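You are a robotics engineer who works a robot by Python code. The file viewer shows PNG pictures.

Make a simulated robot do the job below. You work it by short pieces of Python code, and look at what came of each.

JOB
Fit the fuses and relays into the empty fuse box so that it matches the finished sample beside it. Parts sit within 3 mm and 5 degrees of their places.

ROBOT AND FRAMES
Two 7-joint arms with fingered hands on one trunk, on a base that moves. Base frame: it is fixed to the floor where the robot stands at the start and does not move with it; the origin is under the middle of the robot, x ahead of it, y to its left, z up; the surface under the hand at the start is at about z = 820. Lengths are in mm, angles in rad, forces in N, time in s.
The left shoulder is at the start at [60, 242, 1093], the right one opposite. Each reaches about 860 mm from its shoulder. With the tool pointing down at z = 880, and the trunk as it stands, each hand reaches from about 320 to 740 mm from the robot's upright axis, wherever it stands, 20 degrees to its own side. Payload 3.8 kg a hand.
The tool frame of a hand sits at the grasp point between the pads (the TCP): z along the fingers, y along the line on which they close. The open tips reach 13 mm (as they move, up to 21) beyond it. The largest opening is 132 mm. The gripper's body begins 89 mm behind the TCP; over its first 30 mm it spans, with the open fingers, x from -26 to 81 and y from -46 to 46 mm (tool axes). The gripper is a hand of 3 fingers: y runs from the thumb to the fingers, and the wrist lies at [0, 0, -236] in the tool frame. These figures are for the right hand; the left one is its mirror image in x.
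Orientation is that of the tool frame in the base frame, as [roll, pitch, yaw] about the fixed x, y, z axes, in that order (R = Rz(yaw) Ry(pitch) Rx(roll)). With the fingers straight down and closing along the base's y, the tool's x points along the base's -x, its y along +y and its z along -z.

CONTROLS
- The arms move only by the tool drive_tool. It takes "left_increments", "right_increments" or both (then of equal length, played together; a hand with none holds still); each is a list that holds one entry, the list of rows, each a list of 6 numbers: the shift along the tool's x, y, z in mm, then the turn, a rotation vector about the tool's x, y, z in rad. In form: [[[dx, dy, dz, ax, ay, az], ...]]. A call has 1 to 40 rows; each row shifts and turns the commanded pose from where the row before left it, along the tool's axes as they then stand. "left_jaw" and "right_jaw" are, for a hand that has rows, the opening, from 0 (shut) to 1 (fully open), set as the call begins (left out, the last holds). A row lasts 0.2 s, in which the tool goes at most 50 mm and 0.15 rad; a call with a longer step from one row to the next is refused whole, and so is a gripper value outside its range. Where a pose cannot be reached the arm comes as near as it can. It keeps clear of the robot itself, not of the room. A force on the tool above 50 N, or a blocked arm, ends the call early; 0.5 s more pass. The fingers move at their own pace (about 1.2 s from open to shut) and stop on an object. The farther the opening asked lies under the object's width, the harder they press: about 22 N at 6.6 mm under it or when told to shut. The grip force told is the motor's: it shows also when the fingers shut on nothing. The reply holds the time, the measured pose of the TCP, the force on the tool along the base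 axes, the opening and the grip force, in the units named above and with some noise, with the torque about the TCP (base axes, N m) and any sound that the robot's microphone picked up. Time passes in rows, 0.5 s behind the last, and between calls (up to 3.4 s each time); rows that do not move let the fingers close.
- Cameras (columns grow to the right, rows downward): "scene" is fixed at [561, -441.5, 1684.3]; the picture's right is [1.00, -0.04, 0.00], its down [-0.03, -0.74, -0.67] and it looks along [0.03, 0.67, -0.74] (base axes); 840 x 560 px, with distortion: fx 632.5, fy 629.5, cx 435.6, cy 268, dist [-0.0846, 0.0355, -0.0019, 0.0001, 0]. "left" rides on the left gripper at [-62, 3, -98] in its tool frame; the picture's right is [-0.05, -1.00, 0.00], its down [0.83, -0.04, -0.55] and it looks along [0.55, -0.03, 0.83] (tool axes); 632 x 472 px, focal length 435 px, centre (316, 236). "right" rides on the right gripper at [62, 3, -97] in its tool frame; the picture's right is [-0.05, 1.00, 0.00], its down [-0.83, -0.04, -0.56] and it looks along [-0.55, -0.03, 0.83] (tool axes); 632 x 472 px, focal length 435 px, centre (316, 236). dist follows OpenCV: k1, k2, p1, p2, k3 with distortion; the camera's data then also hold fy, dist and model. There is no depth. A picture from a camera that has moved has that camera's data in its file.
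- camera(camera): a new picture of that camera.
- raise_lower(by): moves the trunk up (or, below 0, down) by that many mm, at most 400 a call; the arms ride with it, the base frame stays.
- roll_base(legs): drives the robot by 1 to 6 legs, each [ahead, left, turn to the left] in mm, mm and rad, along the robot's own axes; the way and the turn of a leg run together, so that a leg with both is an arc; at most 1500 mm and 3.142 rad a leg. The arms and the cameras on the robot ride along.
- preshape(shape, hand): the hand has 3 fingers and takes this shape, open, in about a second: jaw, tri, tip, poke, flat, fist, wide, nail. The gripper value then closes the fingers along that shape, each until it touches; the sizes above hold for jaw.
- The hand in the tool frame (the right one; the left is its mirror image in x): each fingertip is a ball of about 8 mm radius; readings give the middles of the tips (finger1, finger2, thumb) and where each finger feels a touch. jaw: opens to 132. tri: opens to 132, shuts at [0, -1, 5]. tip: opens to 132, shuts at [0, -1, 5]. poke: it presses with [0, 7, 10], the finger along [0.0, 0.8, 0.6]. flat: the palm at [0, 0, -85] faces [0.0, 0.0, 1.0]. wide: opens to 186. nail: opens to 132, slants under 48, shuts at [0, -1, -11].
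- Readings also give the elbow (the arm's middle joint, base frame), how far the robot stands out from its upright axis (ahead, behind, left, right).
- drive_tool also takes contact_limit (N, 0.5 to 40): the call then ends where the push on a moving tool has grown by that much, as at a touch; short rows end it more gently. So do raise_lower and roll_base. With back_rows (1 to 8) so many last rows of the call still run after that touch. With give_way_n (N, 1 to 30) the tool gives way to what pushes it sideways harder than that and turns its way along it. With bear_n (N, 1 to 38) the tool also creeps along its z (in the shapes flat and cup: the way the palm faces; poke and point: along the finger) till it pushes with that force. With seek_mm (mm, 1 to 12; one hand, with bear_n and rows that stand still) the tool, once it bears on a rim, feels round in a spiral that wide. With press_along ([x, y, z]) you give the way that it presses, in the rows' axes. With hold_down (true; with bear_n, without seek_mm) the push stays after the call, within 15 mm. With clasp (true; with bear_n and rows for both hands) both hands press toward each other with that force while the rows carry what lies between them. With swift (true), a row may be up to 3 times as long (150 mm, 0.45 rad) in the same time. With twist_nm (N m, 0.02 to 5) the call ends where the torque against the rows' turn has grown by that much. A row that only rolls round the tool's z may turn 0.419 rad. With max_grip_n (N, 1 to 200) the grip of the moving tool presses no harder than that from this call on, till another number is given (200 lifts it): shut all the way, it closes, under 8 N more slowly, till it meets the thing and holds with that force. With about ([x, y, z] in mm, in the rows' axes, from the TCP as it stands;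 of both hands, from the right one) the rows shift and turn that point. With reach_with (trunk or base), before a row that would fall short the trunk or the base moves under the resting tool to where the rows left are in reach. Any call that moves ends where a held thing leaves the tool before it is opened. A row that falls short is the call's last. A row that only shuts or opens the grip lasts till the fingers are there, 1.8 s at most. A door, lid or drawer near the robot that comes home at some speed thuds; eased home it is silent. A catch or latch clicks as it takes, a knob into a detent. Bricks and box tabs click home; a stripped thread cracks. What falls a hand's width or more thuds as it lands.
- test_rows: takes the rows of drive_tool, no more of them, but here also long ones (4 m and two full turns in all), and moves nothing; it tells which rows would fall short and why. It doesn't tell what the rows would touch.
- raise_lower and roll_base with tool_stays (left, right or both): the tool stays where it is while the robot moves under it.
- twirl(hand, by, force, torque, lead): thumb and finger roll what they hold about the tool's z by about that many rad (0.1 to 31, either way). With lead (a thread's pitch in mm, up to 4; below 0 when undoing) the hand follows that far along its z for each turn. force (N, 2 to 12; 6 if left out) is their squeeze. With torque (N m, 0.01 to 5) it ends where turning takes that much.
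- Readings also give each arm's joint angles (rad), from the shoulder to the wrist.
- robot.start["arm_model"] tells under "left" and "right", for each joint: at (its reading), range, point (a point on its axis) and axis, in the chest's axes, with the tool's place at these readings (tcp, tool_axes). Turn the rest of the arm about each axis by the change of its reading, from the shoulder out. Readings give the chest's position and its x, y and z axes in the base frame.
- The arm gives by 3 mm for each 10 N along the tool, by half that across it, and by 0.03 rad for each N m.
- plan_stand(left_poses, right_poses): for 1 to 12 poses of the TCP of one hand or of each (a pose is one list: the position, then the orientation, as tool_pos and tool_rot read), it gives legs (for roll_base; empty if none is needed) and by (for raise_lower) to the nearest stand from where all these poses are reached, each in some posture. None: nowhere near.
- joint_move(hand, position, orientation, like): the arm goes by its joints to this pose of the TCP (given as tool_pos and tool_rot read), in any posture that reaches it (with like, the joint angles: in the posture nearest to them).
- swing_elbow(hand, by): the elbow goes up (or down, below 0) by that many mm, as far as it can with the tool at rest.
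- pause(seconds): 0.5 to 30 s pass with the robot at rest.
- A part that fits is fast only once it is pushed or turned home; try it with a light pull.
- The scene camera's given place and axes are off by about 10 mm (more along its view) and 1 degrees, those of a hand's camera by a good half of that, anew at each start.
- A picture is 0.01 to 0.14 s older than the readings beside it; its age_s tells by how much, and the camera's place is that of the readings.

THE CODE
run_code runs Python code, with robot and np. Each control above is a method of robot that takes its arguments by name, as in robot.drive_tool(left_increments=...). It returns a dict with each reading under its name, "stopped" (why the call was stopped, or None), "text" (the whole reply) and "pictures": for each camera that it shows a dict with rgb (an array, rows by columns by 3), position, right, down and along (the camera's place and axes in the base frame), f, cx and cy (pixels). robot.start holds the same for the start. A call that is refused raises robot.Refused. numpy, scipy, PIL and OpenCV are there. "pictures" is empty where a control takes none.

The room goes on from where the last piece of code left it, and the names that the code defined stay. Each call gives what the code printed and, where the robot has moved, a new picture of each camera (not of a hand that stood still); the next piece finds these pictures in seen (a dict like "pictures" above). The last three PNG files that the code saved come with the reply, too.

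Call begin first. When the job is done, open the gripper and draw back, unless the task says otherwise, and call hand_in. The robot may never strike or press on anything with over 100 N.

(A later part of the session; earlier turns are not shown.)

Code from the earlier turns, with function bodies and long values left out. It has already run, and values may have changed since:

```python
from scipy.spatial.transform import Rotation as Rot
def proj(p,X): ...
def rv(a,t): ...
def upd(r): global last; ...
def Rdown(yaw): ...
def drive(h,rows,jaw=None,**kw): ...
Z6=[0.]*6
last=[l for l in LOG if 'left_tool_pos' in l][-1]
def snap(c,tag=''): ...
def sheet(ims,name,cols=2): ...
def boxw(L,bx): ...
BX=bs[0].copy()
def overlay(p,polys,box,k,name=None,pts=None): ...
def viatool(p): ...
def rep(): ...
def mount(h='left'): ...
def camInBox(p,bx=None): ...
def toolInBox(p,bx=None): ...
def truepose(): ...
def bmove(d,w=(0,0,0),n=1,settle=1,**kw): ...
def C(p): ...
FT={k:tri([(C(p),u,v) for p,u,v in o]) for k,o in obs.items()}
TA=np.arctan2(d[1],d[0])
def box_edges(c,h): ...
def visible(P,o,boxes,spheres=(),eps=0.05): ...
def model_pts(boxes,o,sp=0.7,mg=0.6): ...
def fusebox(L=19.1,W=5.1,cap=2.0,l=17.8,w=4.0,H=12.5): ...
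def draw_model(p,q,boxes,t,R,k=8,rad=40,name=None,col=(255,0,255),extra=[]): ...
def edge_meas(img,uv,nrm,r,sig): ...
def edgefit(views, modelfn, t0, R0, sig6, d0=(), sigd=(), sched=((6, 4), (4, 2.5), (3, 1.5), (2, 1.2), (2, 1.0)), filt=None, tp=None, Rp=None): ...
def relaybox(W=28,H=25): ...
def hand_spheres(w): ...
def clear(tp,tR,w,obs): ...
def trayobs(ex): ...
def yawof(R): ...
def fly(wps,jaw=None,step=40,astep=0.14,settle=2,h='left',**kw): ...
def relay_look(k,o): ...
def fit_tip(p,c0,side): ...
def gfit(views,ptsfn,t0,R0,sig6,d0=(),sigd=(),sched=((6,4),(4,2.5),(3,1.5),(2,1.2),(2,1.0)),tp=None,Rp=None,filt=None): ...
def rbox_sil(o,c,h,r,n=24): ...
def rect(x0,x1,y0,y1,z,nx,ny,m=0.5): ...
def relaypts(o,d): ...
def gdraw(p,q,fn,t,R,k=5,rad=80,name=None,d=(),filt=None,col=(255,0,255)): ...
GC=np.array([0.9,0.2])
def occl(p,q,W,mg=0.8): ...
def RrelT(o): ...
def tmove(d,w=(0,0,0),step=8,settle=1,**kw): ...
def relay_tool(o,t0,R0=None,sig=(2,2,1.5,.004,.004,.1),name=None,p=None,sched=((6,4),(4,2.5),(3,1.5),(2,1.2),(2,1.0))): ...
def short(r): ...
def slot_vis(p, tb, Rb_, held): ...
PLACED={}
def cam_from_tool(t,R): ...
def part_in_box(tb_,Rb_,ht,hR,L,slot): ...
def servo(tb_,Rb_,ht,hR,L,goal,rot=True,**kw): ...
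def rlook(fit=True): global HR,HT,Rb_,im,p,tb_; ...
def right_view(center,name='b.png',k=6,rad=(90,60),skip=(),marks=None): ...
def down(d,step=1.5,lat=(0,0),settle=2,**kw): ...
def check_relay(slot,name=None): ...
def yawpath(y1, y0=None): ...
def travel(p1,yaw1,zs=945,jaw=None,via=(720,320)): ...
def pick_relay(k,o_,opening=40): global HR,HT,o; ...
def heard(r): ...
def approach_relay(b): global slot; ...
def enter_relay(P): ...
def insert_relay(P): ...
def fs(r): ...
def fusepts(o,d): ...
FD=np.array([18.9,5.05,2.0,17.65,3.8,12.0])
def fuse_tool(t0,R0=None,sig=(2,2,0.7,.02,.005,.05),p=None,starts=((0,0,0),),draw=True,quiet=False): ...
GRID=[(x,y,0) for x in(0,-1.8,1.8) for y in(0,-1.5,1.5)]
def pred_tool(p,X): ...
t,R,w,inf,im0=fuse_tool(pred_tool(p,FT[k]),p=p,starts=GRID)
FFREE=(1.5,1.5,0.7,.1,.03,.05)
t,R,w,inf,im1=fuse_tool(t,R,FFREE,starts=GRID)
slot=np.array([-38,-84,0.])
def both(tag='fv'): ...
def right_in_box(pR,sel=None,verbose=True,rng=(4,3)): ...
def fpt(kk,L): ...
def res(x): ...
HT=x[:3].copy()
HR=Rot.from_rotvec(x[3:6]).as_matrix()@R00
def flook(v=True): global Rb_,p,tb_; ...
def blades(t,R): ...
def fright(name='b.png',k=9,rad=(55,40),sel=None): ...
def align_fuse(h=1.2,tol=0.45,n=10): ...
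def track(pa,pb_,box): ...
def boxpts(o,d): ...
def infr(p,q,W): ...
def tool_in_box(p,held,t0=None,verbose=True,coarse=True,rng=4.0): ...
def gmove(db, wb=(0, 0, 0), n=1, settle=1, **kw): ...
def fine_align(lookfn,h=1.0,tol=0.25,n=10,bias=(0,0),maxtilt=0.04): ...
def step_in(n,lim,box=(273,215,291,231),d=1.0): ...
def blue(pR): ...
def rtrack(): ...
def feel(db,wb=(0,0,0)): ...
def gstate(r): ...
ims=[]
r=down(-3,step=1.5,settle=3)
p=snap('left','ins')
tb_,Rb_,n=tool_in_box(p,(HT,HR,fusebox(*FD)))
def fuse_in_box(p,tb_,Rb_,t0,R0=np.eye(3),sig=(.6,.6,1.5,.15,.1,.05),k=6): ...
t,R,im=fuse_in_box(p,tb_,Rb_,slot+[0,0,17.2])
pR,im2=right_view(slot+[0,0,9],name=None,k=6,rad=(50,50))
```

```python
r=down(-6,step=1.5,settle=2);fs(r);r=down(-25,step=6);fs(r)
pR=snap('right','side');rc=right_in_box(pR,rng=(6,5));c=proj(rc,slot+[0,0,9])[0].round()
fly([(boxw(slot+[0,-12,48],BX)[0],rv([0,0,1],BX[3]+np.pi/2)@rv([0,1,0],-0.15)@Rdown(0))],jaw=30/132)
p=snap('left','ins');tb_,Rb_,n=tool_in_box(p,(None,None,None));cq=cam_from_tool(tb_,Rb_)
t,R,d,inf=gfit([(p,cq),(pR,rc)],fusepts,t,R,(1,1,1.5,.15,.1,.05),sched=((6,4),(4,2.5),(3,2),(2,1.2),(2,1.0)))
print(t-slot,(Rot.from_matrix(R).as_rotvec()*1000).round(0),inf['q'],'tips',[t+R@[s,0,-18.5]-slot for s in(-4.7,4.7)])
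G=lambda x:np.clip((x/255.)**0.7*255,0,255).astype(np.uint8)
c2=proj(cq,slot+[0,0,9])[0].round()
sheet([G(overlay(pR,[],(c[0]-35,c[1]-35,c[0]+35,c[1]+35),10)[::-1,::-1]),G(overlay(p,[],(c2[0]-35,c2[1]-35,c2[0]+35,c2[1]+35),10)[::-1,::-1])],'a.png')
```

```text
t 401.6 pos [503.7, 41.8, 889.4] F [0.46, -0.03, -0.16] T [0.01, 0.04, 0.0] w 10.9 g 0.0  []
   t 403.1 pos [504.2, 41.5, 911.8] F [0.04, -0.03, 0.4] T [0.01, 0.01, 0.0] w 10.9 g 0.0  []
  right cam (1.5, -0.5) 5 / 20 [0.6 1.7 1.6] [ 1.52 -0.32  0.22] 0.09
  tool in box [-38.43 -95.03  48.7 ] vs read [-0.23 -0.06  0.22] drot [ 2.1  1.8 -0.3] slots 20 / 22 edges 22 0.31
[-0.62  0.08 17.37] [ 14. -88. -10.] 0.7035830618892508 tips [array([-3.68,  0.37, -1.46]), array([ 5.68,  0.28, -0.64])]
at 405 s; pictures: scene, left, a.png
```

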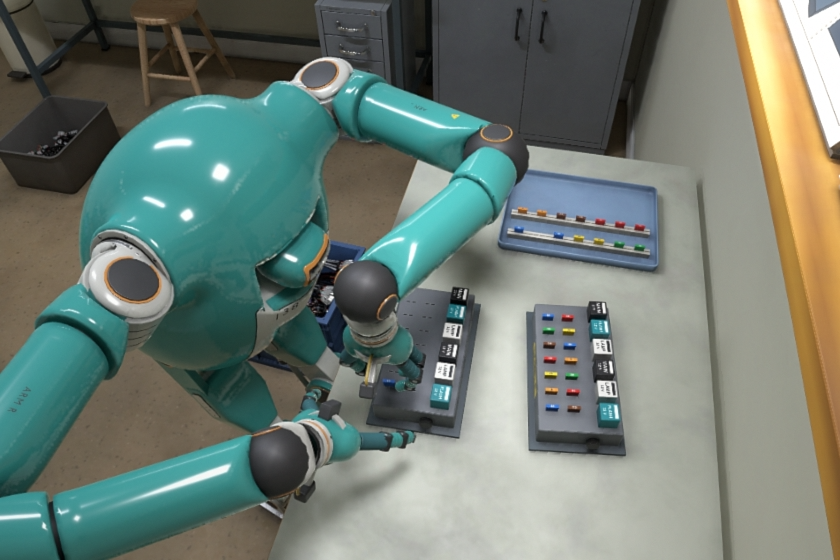

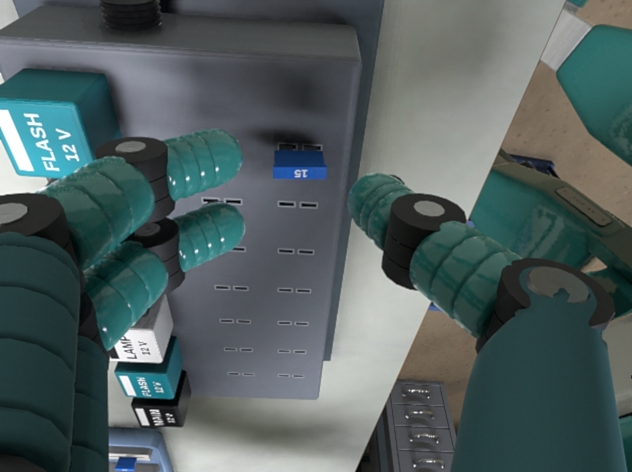

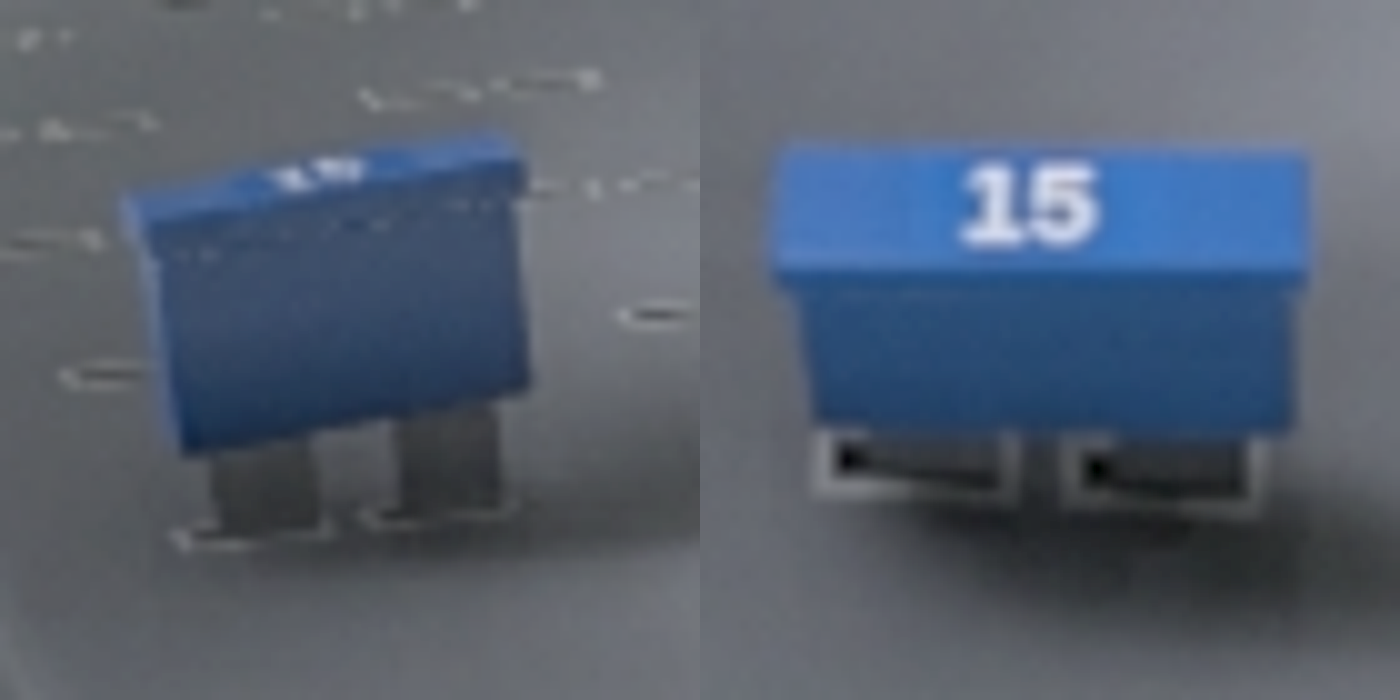

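```python
RB=Rdown(np.pi+BX[3]);ft,fR=t.copy(),R.copy()
fly([(boxw(slot+[0,0,55],BX)[0],RB),(boxw(slot+[0,0,40],BX)[0],RB)],jaw=1.5/132,settle=4);print(last['left_fingertips'],last['left_grip_width'],last['left_grasp_force'])
def look_box(v=True):
    global p,tb_,Rb_
    p=snap('left','ins');tb_,Rb_,n=tool_in_box(p,(None,None,None),verbose=v);return n
def over(top,zt,**kw):
    # bring the point (GC, zt) of the tool onto top, tool upright
    Rn=Rdown(np.pi);tn=np.array(top)-Rn@np.array([GC[0],GC[1],zt]);w=Rot.from_matrix(Rb_.T@Rn).as_rotvec()
    return tmove(Rb_.T@(tn-tb_),w if np.abs(w).max()>0.01 else (0,0,0),**kw)
look_box();over(ft,18);look_box();print(Rb_.T@(ft-tb_));over(ft,14,contact_limit=3);look_box();print(Rb_.T@(ft-tb_))
pR,im2=right_view(slot+[0,0,14],name=None,k=7,rad=(50,50));sheet([G(im2),overlay(p,[],(250,130,350,230),7)],'a.png')
```

```text
[[-11.9, 3.6, 4.3], [11.6, 4.1, 5.8], [0.1, -4.9, 2.2]] 0.0 5.6
  tool in box [-38.12 -83.84  38.47] vs read [ 1.01 -1.25  0.77] drot [-2.3  1.5 -0.4] slots 10 / 11 edges 32 0.56
  tool in box [-38.03 -83.81  35.99] vs read [ 1.06 -0.66  1.13] drot [-2.1  1.5 -0.7] slots 10 / 11 edges 33 0.42
[ 0.46 -0.01 18.62]
  tool in box [-37.36 -84.24  31.11] vs read [ 1.05 -0.85 -0.27] drot [-1.7  1.5 -0.9] slots 10 / 11 edges 31 0.61
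[ 1.16  0.41 13.74]
at 410 s; pictures: scene, left, a.png
```

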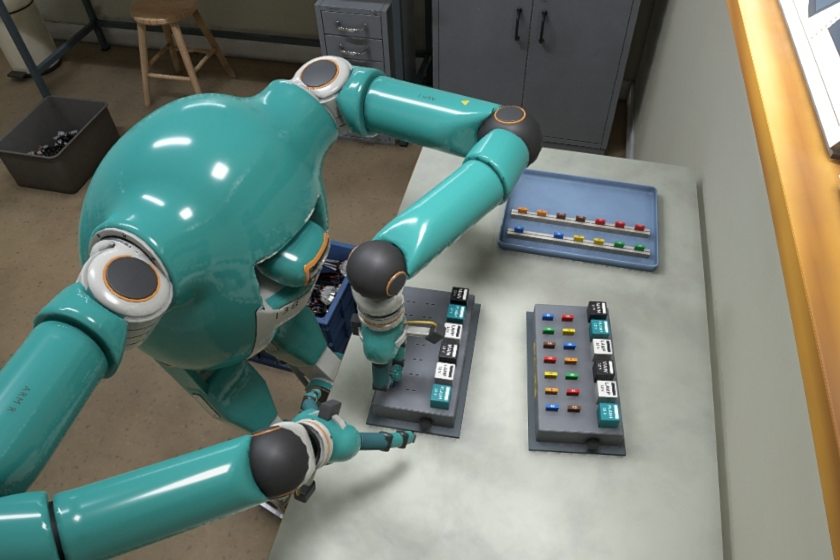

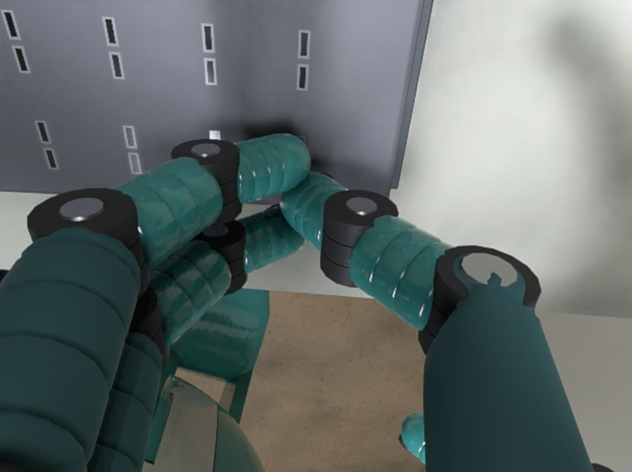

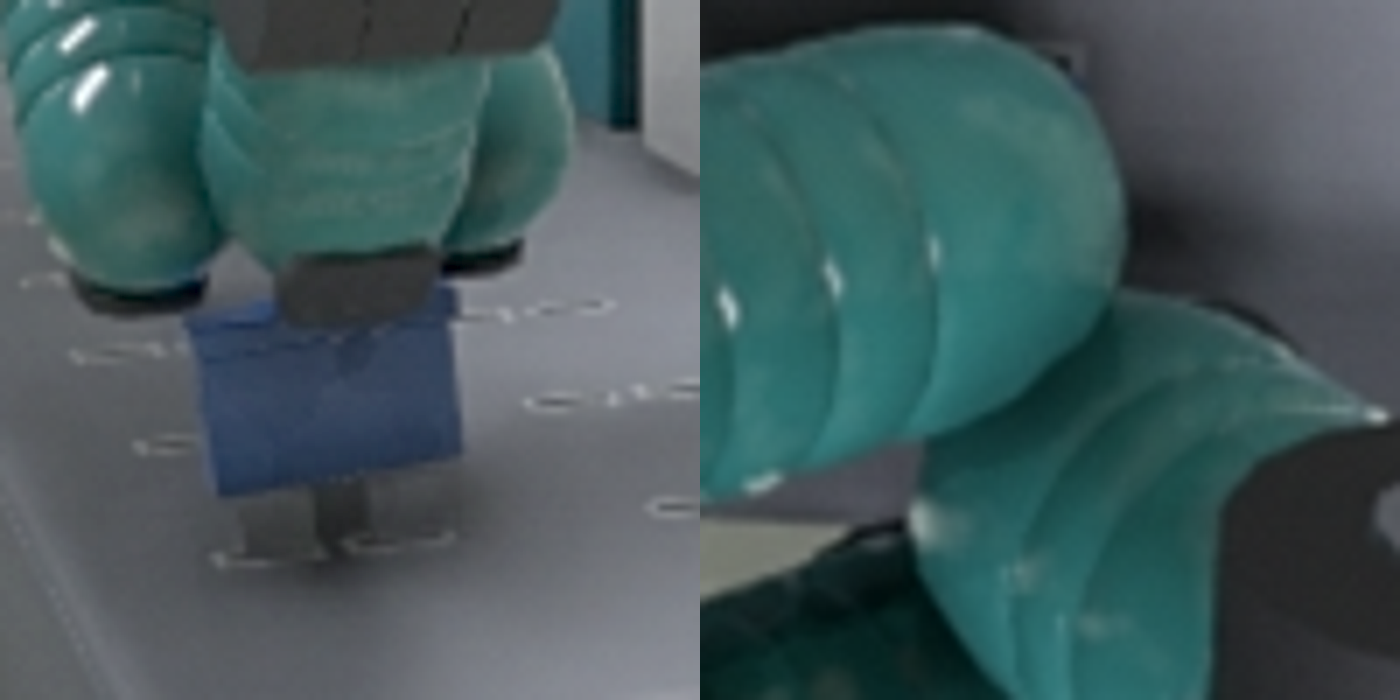

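```python
r=down(-3,step=3);r=drive('left',[Z6]*3,jaw=0,max_grip_n=1.5);print(r['left_fingertips'],r['left_grasp_force'])
look_box();over(ft+[0.3,0.5,0],15);look_box();print(Rb_.T@(ft-tb_))
ims=[]
for i in range(8):
    r=down(1.5,step=1.5,settle=3);look_box(False);print(tb_-slot,'F',rv([0,0,1],BX[3]).T@np.array(r['left_mean force']),r.get('left_touch'),heard(r))
    if r['left_mean force'][2]>1:
        pR,im2=right_view(slot+[0,0,12],name=None,k=6,rad=(45,45));ims.append(G(im2))
    if r['left_mean force'][2]>5 or heard(r):break
sheet(ims[-6:],'a.png',3)
```

```text
[[-11.6, 5.1, 5.0], [12.5, 5.5, 4.0], [-0.3, -4.9, 4.0]] 1.8
  tool in box [-37.43 -84.23  33.04] vs read [ 0.22 -0.81 -0.03] drot [-1.7  1.8  1.3] slots 10 / 11 edges 30 0.6
  tool in box [-37.45 -84.24  32.99] vs read [ 0.19 -0.83 -0.03] drot [-1.4  1.8  1.3] slots 10 / 11 edges 30 0.54
[ 1.06  0.41 15.62]
[ 0.53 -0.21 31.93] F [ 0.34 -0.05 -0.36] None []
[ 0.58 -0.26 30.51] F [ 0.44 -0.01 -0.14] None []
[ 0.4   0.79 29.77] F [0.38 0.84 4.09] [[-8.5, 1.5, 10.0], [7.0, 2.1, 12.1], None] []
[ 0.33 -0.12 29.66] F [0.12 0.67 5.38] [[-8.3, 1.7, 10.2], [6.5, 1.7, 10.3], None] []
at 416 s; pictures: scene, a.png
```

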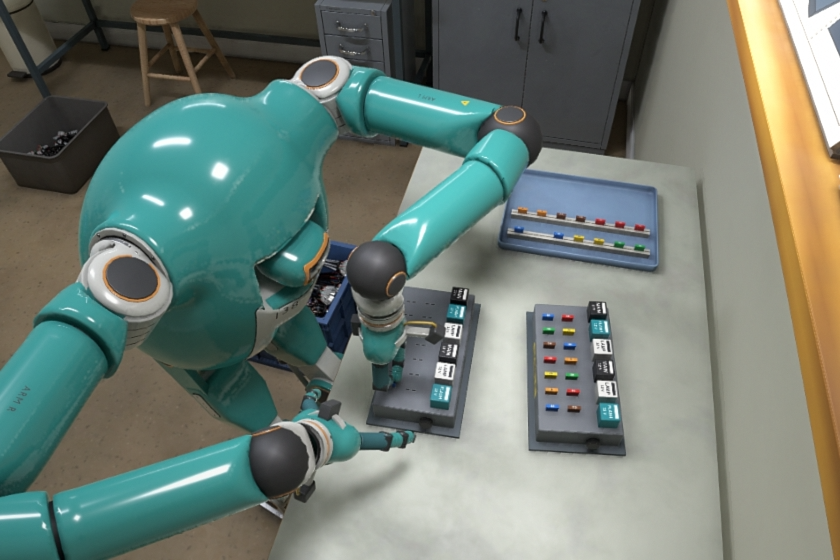

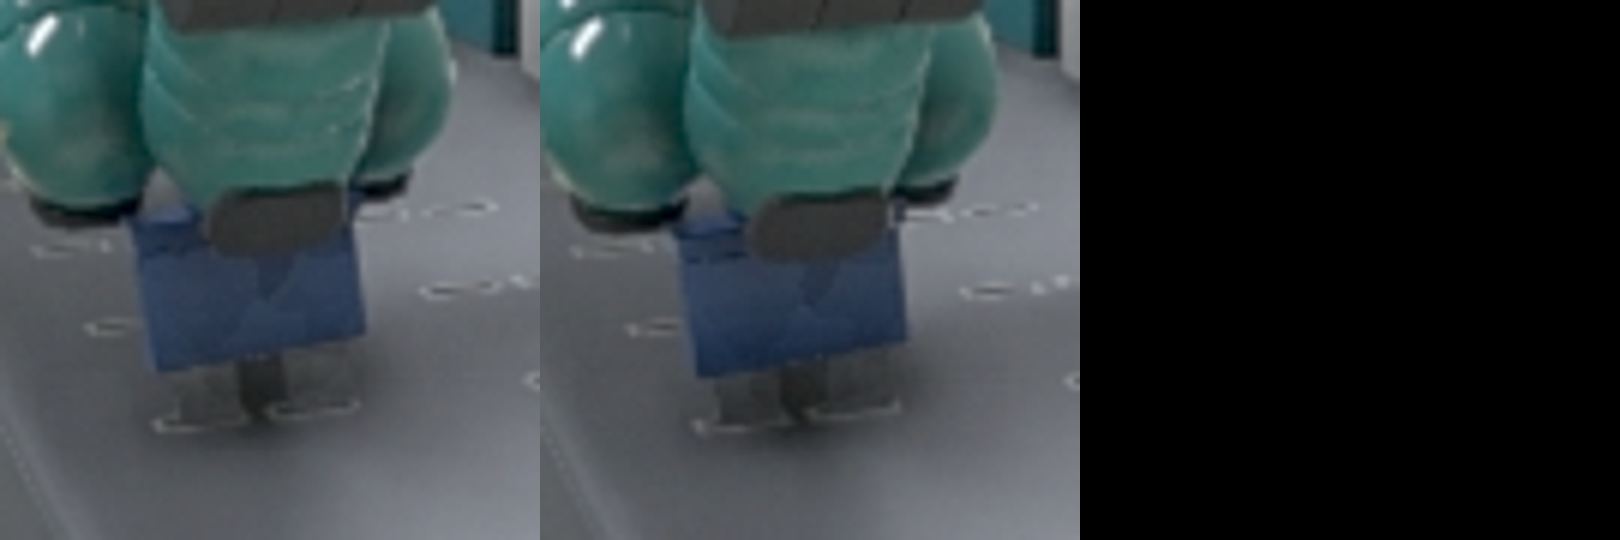

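```python
ims=[]
for i in range(6):
    r=down(1.5,step=1.5,settle=3);look_box(False);print(tb_-slot,'F',rv([0,0,1],BX[3]).T@np.array(r['left_mean force']),r.get('left_touch'),heard(r))
    pR,im2=right_view(slot+[0,0,12],name=None,k=6,rad=(45,45));ims.append(G(im2))
    if r['left_mean force'][2]>16 or heard(r):break
sheet(ims[-6:],'a.png',3)
```

```text
[ 0.09  0.84 29.09] F [0.12 0.86 6.32] [[-9.4, 2.0, 10.9], [7.8, 2.2, 11.2], None] []
[ 0.8  -0.35 27.72] F [0.82 0.78 6.22] [[-8.6, 1.1, 9.7], [9.7, 0.9, 10.0], None] []
[ 1.02 -0.64 26.8 ] F [-0.01  0.95  8.03] [[-9.1, 1.0, 10.7], [9.5, 1.3, 10.0], None] []
[ 1.17 -0.53 24.  ] F [-0.02  1.22  7.32] [[-8.9, 1.5, 10.0], [8.4, 1.0, 9.9], None] ['heard: snap']
at 422 s; pictures: scene, left, a.png
```

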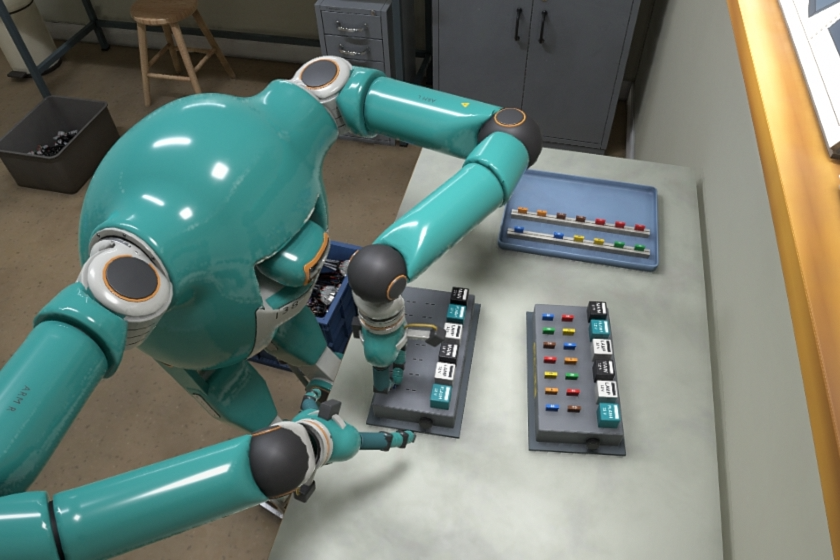

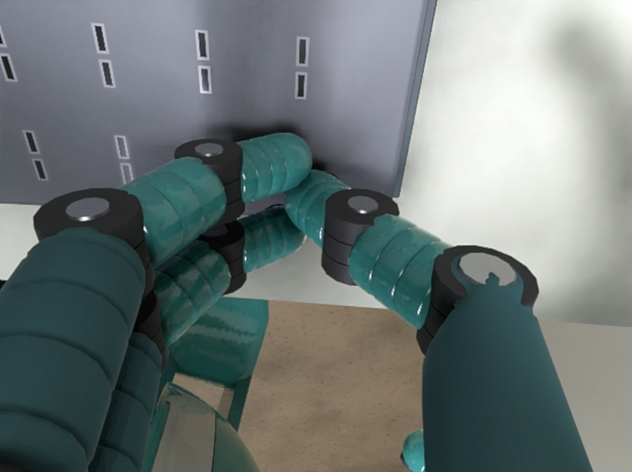

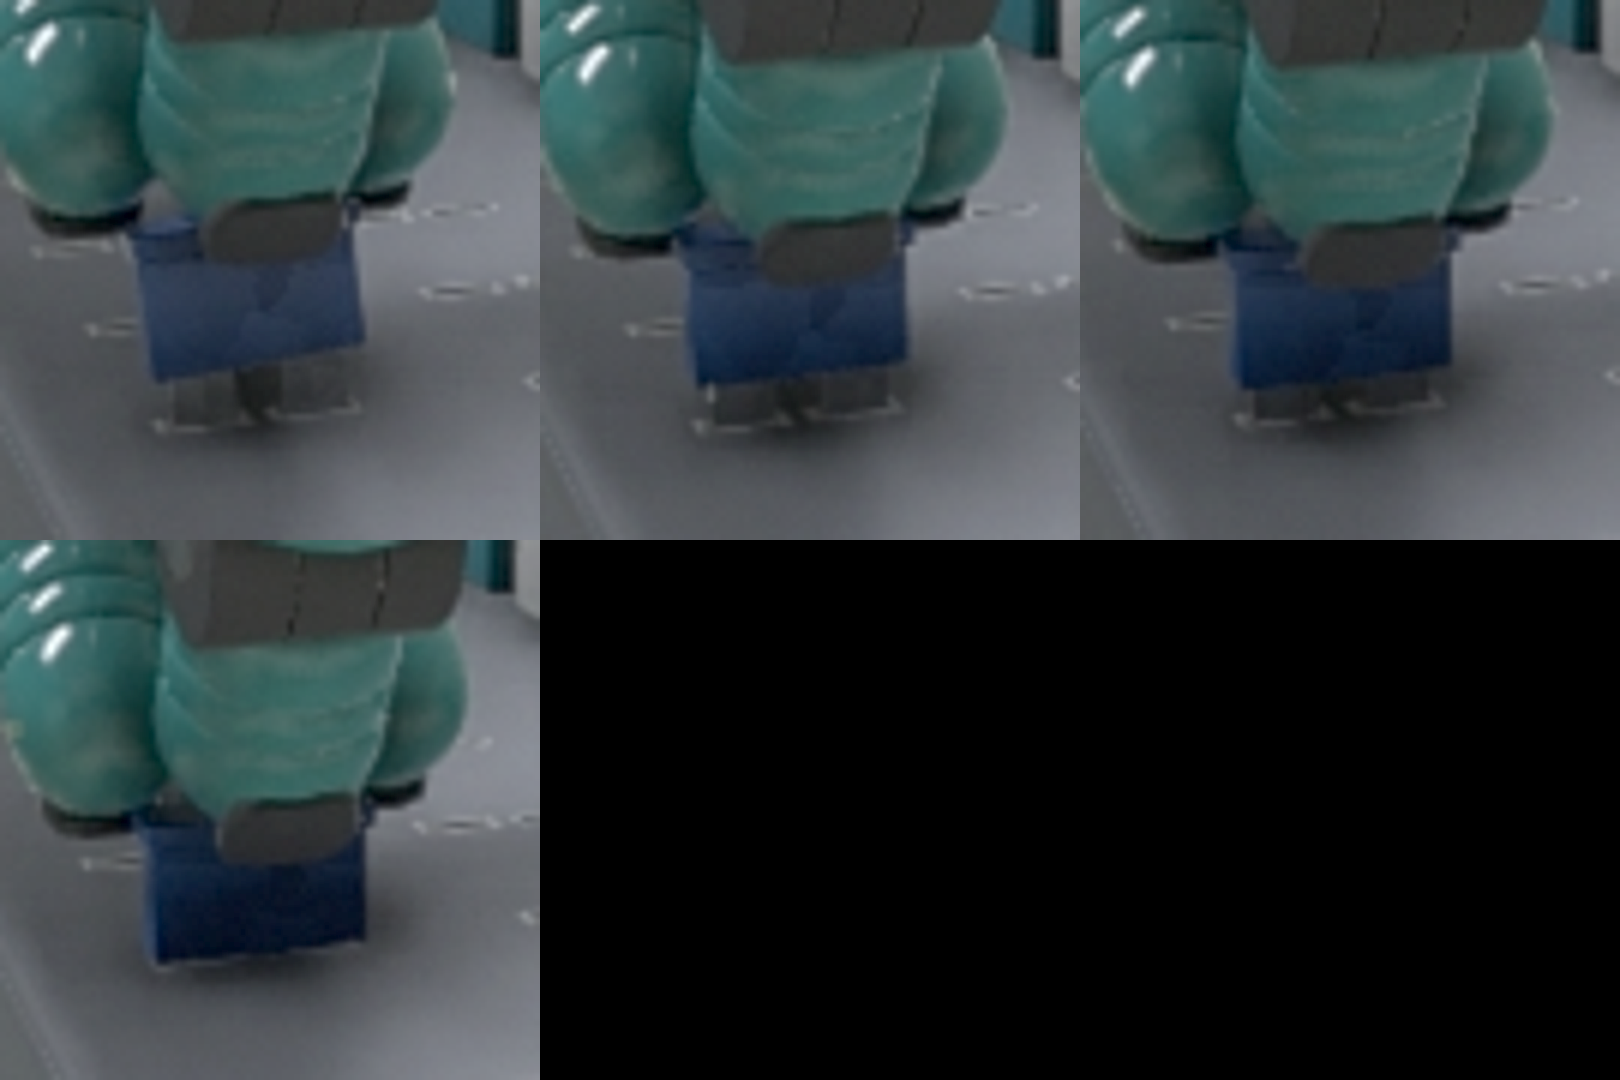

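```python
for i in range(3):
    r=down(1.5,step=1.5,settle=3);look_box(False);print(tb_-slot,'F',r['left_mean force'])
    if r['left_mean force'][2]>11:break
r=down(-8,step=2.5,settle=0);r=down(-22,step=8,jaw=30/132,max_grip_n=200,settle=3)
def register(slot,key):
    look_box();t,R,im=fuse_in_box(p,tb_,Rb_,slot+[0,0,11.8],sig=(.6,.6,.7,.04,.03,.03))
    PLACED[key]=(slot+[0,0,6],np.array([9.5,2.5,6]));return t,R,im
t,R,im=register(slot,'F0_6');pR,im2=right_view(slot+[0,0,9],name=None,k=6,rad=(50,50));sheet([im,G(im2)],'a.png')
```

```text
[ 0.92 -0.5  23.31] F [1.22, 1.59, 7.8]
[ 1.06 -0.32 22.96] F [1.11, 1.98, 11.29]
  tool in box [-36.76 -83.39  50.23] vs read [ 0.78 -0.74  0.29] drot [-5.9 -1.5  0.8] slots 8 / 11 edges 33 0.4
  fuse top - slot [ 0.01 -0.1  11.59] rot [-15.  -8.   6.] q 0.85 96 sd [0.23 0.05 0.53]
at 426 s; pictures: scene, left, a.png
```

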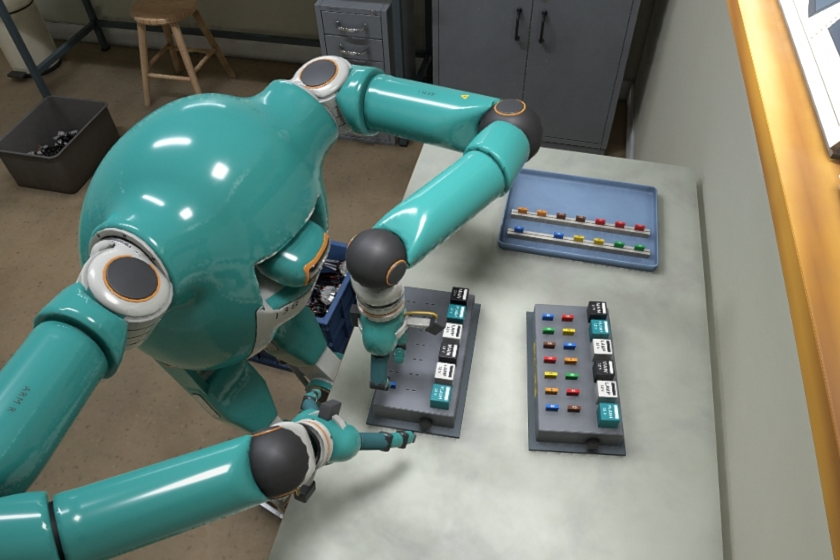

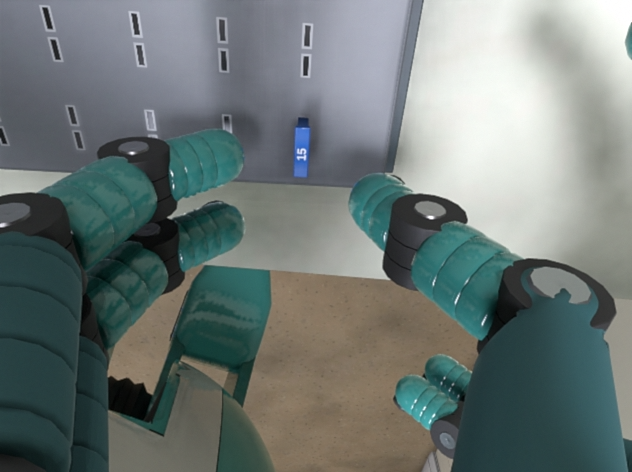

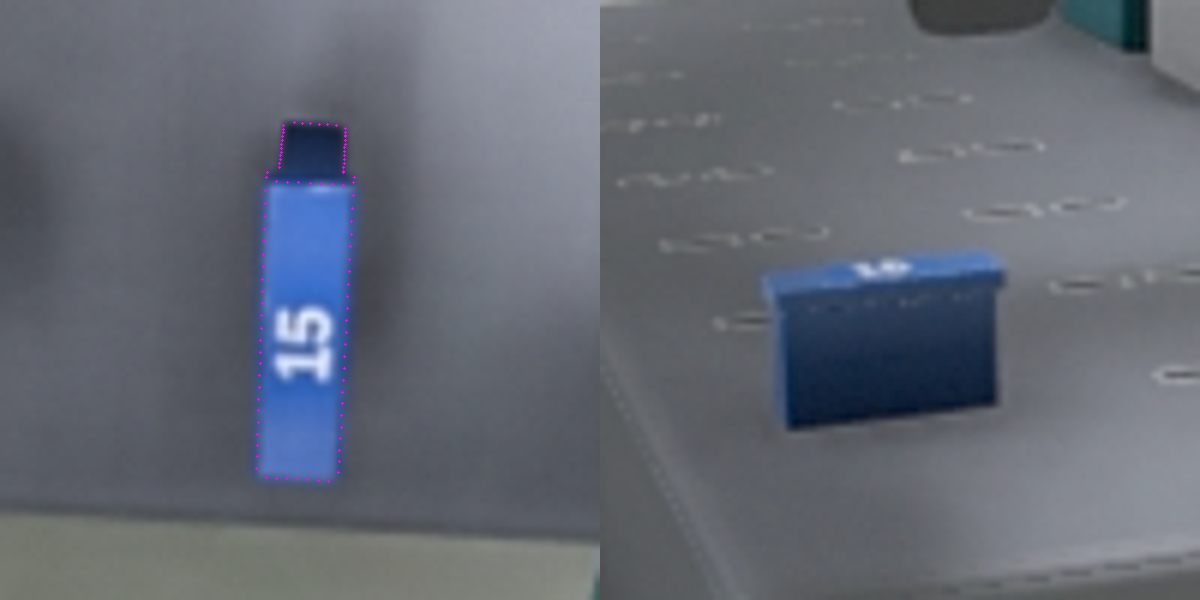

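```python
GZ=1.5
def to_fuse(k):
    global t,R,im0,im1
    travel(FT[k]+[0,0,28],np.pi+TA,jaw=14/132,zs=925,via=(700,320))
    tgt=np.array([GC[0],GC[1],GZ]);TS=(2,2,0.6,.015,.005,.01)
    p=snap('left','fu');t,R,w,inf,im0=fuse_tool(pred_tool(p,FT[k]),sig=TS,p=p,starts=GRID);assert inf['q']>0.45
    tmove(t-tgt-[0,0,11],w if np.abs(w).max()>0.012 else (0,0,0));p=snap('left','fu')
    t,R,w,inf,im1=fuse_tool(np.r_[GC,pred_tool(p,FT[k])[2]],sig=TS,p=p,starts=GRID);assert inf['q']>0.45 and np.abs(t-tgt)[:2].max()<2.8
    r=tmove(t-tgt,step=4,contact_limit=4);assert not r['stopped'],r['stopped']
    for i in range(7):
        p=snap('left','fu');t,R,w,inf,im1=fuse_tool(np.r_[GC,pred_tool(p,FT[k])[2]],sig=TS,p=p,starts=GRID);e=t-tgt
        assert inf['q']>0.45 and np.abs(e).max()<3.2
        if abs(e[0])<0.55 and abs(e[1])<0.6 and abs(e[2])<0.7:break
        tmove(e*0.75)
k='o2';to_fuse(k)
r=drive('left',[Z6]*5,jaw=0,max_grip_n=5);short(r)
t1,R1,w,inf,im2=fuse_tool(t,R,FFREE,starts=GRID);sheet([im1,im2],'a.png')
```

```text
fuse in tool [ 1.68 -0.78 25.71] rot mrad [-8. -2. -8.] q 0.59 96 tip [ 1.65 -0.64 44.21] sd [0.26 0.05 0.54] [11.  5.  7.]
  fuse in tool [ 0.19  1.77 14.42] rot mrad [-13.  -2.  -6.] q 0.54 124 tip [ 0.15  2.01 32.92] sd [0.27 0.06 0.52] [10.  5.  7.]
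  fuse in tool [ 1.33 -0.52  1.68] rot mrad [-9. -2. -9.] q 0.66 98 tip [ 1.3  -0.35 20.18] sd [0.28 0.05 0.5 ] [10.  5.  6.]
  fuse in tool [0.86 0.58 2.  ] rot mrad [-10.  -1.  -8.] q 0.59 98 tip [ 0.84  0.77 20.5 ] sd [0.27 0.04 0.49] [10.  5.  6.]
    time: 433.5 | left_tool_pos: [799.5, 441.1, 850.0] | left_tool_rot: [-3.142, -0.001, 2.888] | left_ft_force: [-0.2, 0.2, -0.2] | left_mean force: [-0.03, -0.06, 0.02] | left_wrist_torque: [-0.01, -0.02, -0.01] | left_grip_width: 1.1 | left_grasp_force: 5.3 | left_fingertips: [[-12.5, 9.3, 5.9], [11.8, 10.3, 5.0], [-0.3, -7.8, 3.7]] | left_touch: [[-9.8, 2.6, 3.6], [8.3, 3.5, 4.0], [0.7, -0.7, 3.2]]
  fuse in tool [1.49 1.81 1.9 ] rot mrad [ 40. -26.  19.] q 0.68 93 tip [ 1.01  1.07 20.38] sd [0.34 0.06 0.6 ] [13. 15.  9.]
at 434 s; pictures: scene, left, a.png
```

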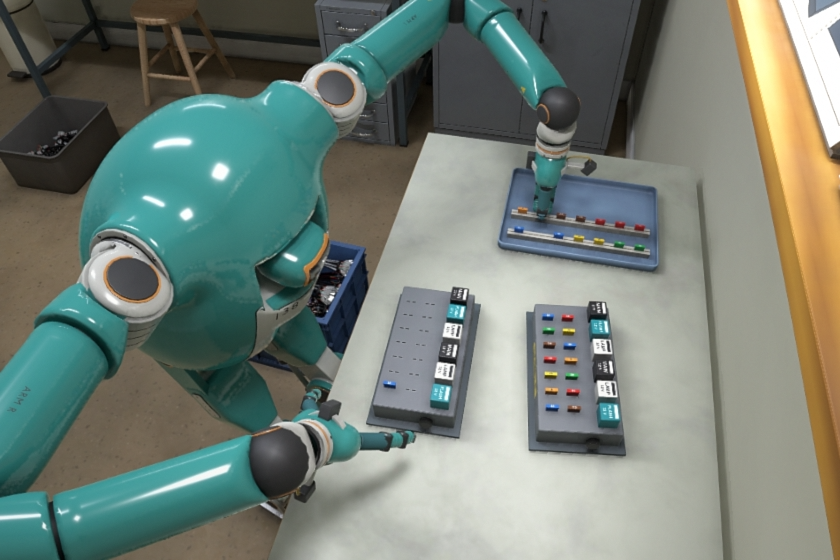

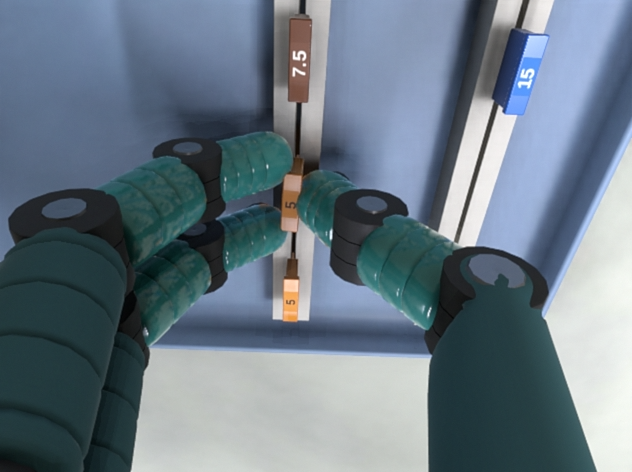

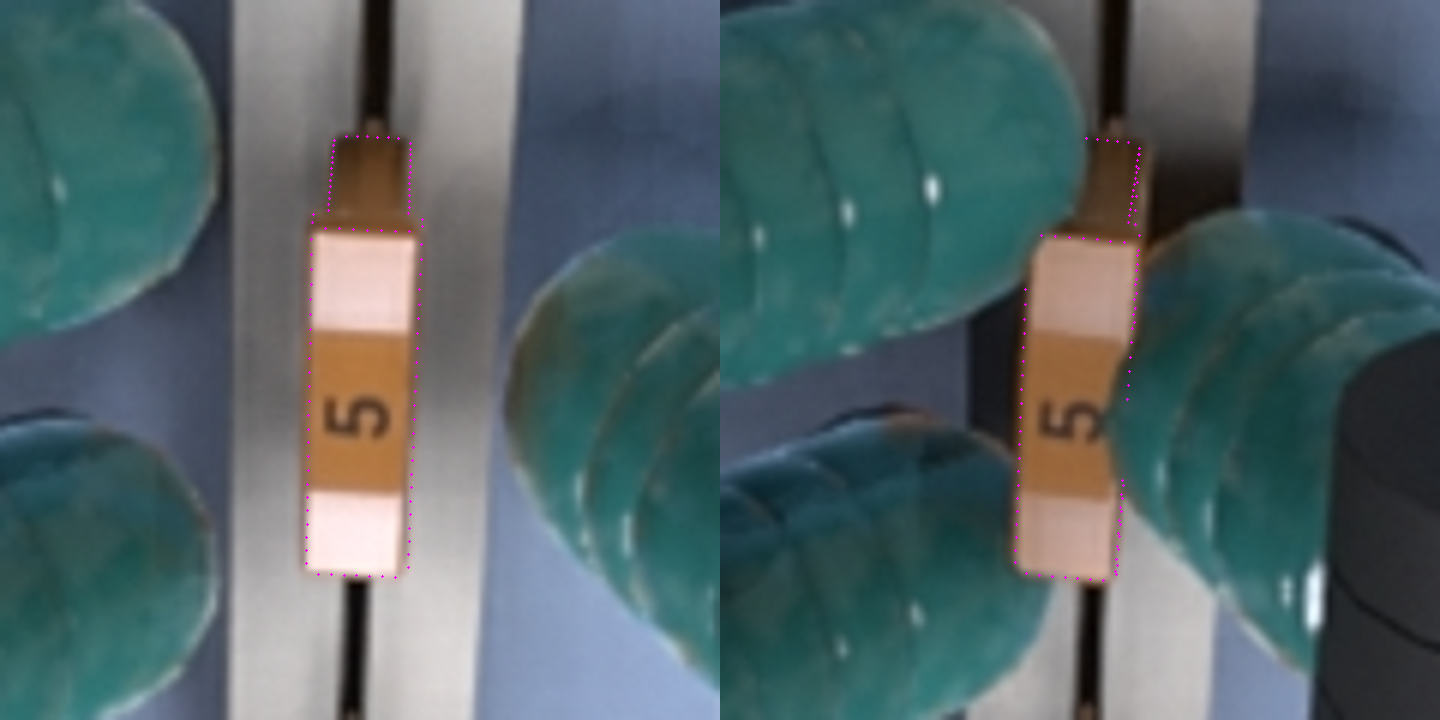

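```python
ims=[];t,R=t1,R1
for dz in(3,6,20):
    r=tmove([0,0,-dz],step=2.5 if dz<10 else 6,settle=3);print(r['left_fingertips'],r.get('left_touch'),r['left_grasp_force'],r['left_mean force'],r['stopped'])
    t,R,w,inf,im=fuse_tool(t,R,FFREE,starts=GRID[:3]);ims.append(im)
    if abs(w[2])>0.12:break
r=upd(robot.pause(seconds=3));t,R,w,inf,im=fuse_tool(t,R,FFREE,starts=GRID[:3]);ims.append(im);sheet(ims,'a.png')
```

```text
[[-12.5, 9.3, 5.9], [11.8, 10.3, 5.0], [-0.3, -7.8, 3.7]] [[-10.0, 3.2, 3.0], [9.4, 4.1, 3.9], [-0.1, -0.9, 3.4]] 4.9 [-0.22, 0.07, -0.08] None
  fuse in tool [1.47 1.84 1.95] rot mrad [ 89. -41.  33.] q 0.61 95 tip [ 0.74  0.19 20.36] sd [0.37 0.07 0.61] [11. 15.  9.]
[[-12.5, 9.3, 5.9], [11.8, 10.3, 5.0], [-0.3, -7.8, 3.7]] [[-10.0, 2.4, 2.6], [8.7, 4.0, 4.0], [-0.9, -0.8, 2.8]] 5.0 [0.45, 0.29, 0.06] None
  fuse in tool [1.37 2.04 1.78] rot mrad [ 41. -56.  21.] q 0.68 94 tip [ 0.34  1.27 20.24] sd [0.32 0.09 0.53] [12. 12. 10.]
[[-12.5, 9.3, 5.9], [11.8, 10.3, 5.0], [-0.3, -7.8, 3.7]] [[-9.9, 3.2, 2.7], [9.3, 3.7, 2.7], [0.5, -0.5, 3.3]] 5.5 [-0.53, 0.17, 0.01] None
  fuse in tool [1.27 2.   1.62] rot mrad [ 42. -60.  38.] q 0.76 96 tip [ 0.18  1.2  20.07] sd [0.3  0.06 0.5 ] [11. 11. 10.]
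  fuse in tool [1.14 1.99 1.51] rot mrad [ 37. -34.  24.] q 0.71 96 tip [ 0.52  1.29 19.98] sd [0.32 0.06 0.53] [12. 12.  9.]
at 440 s; pictures: scene, left, a.png
```

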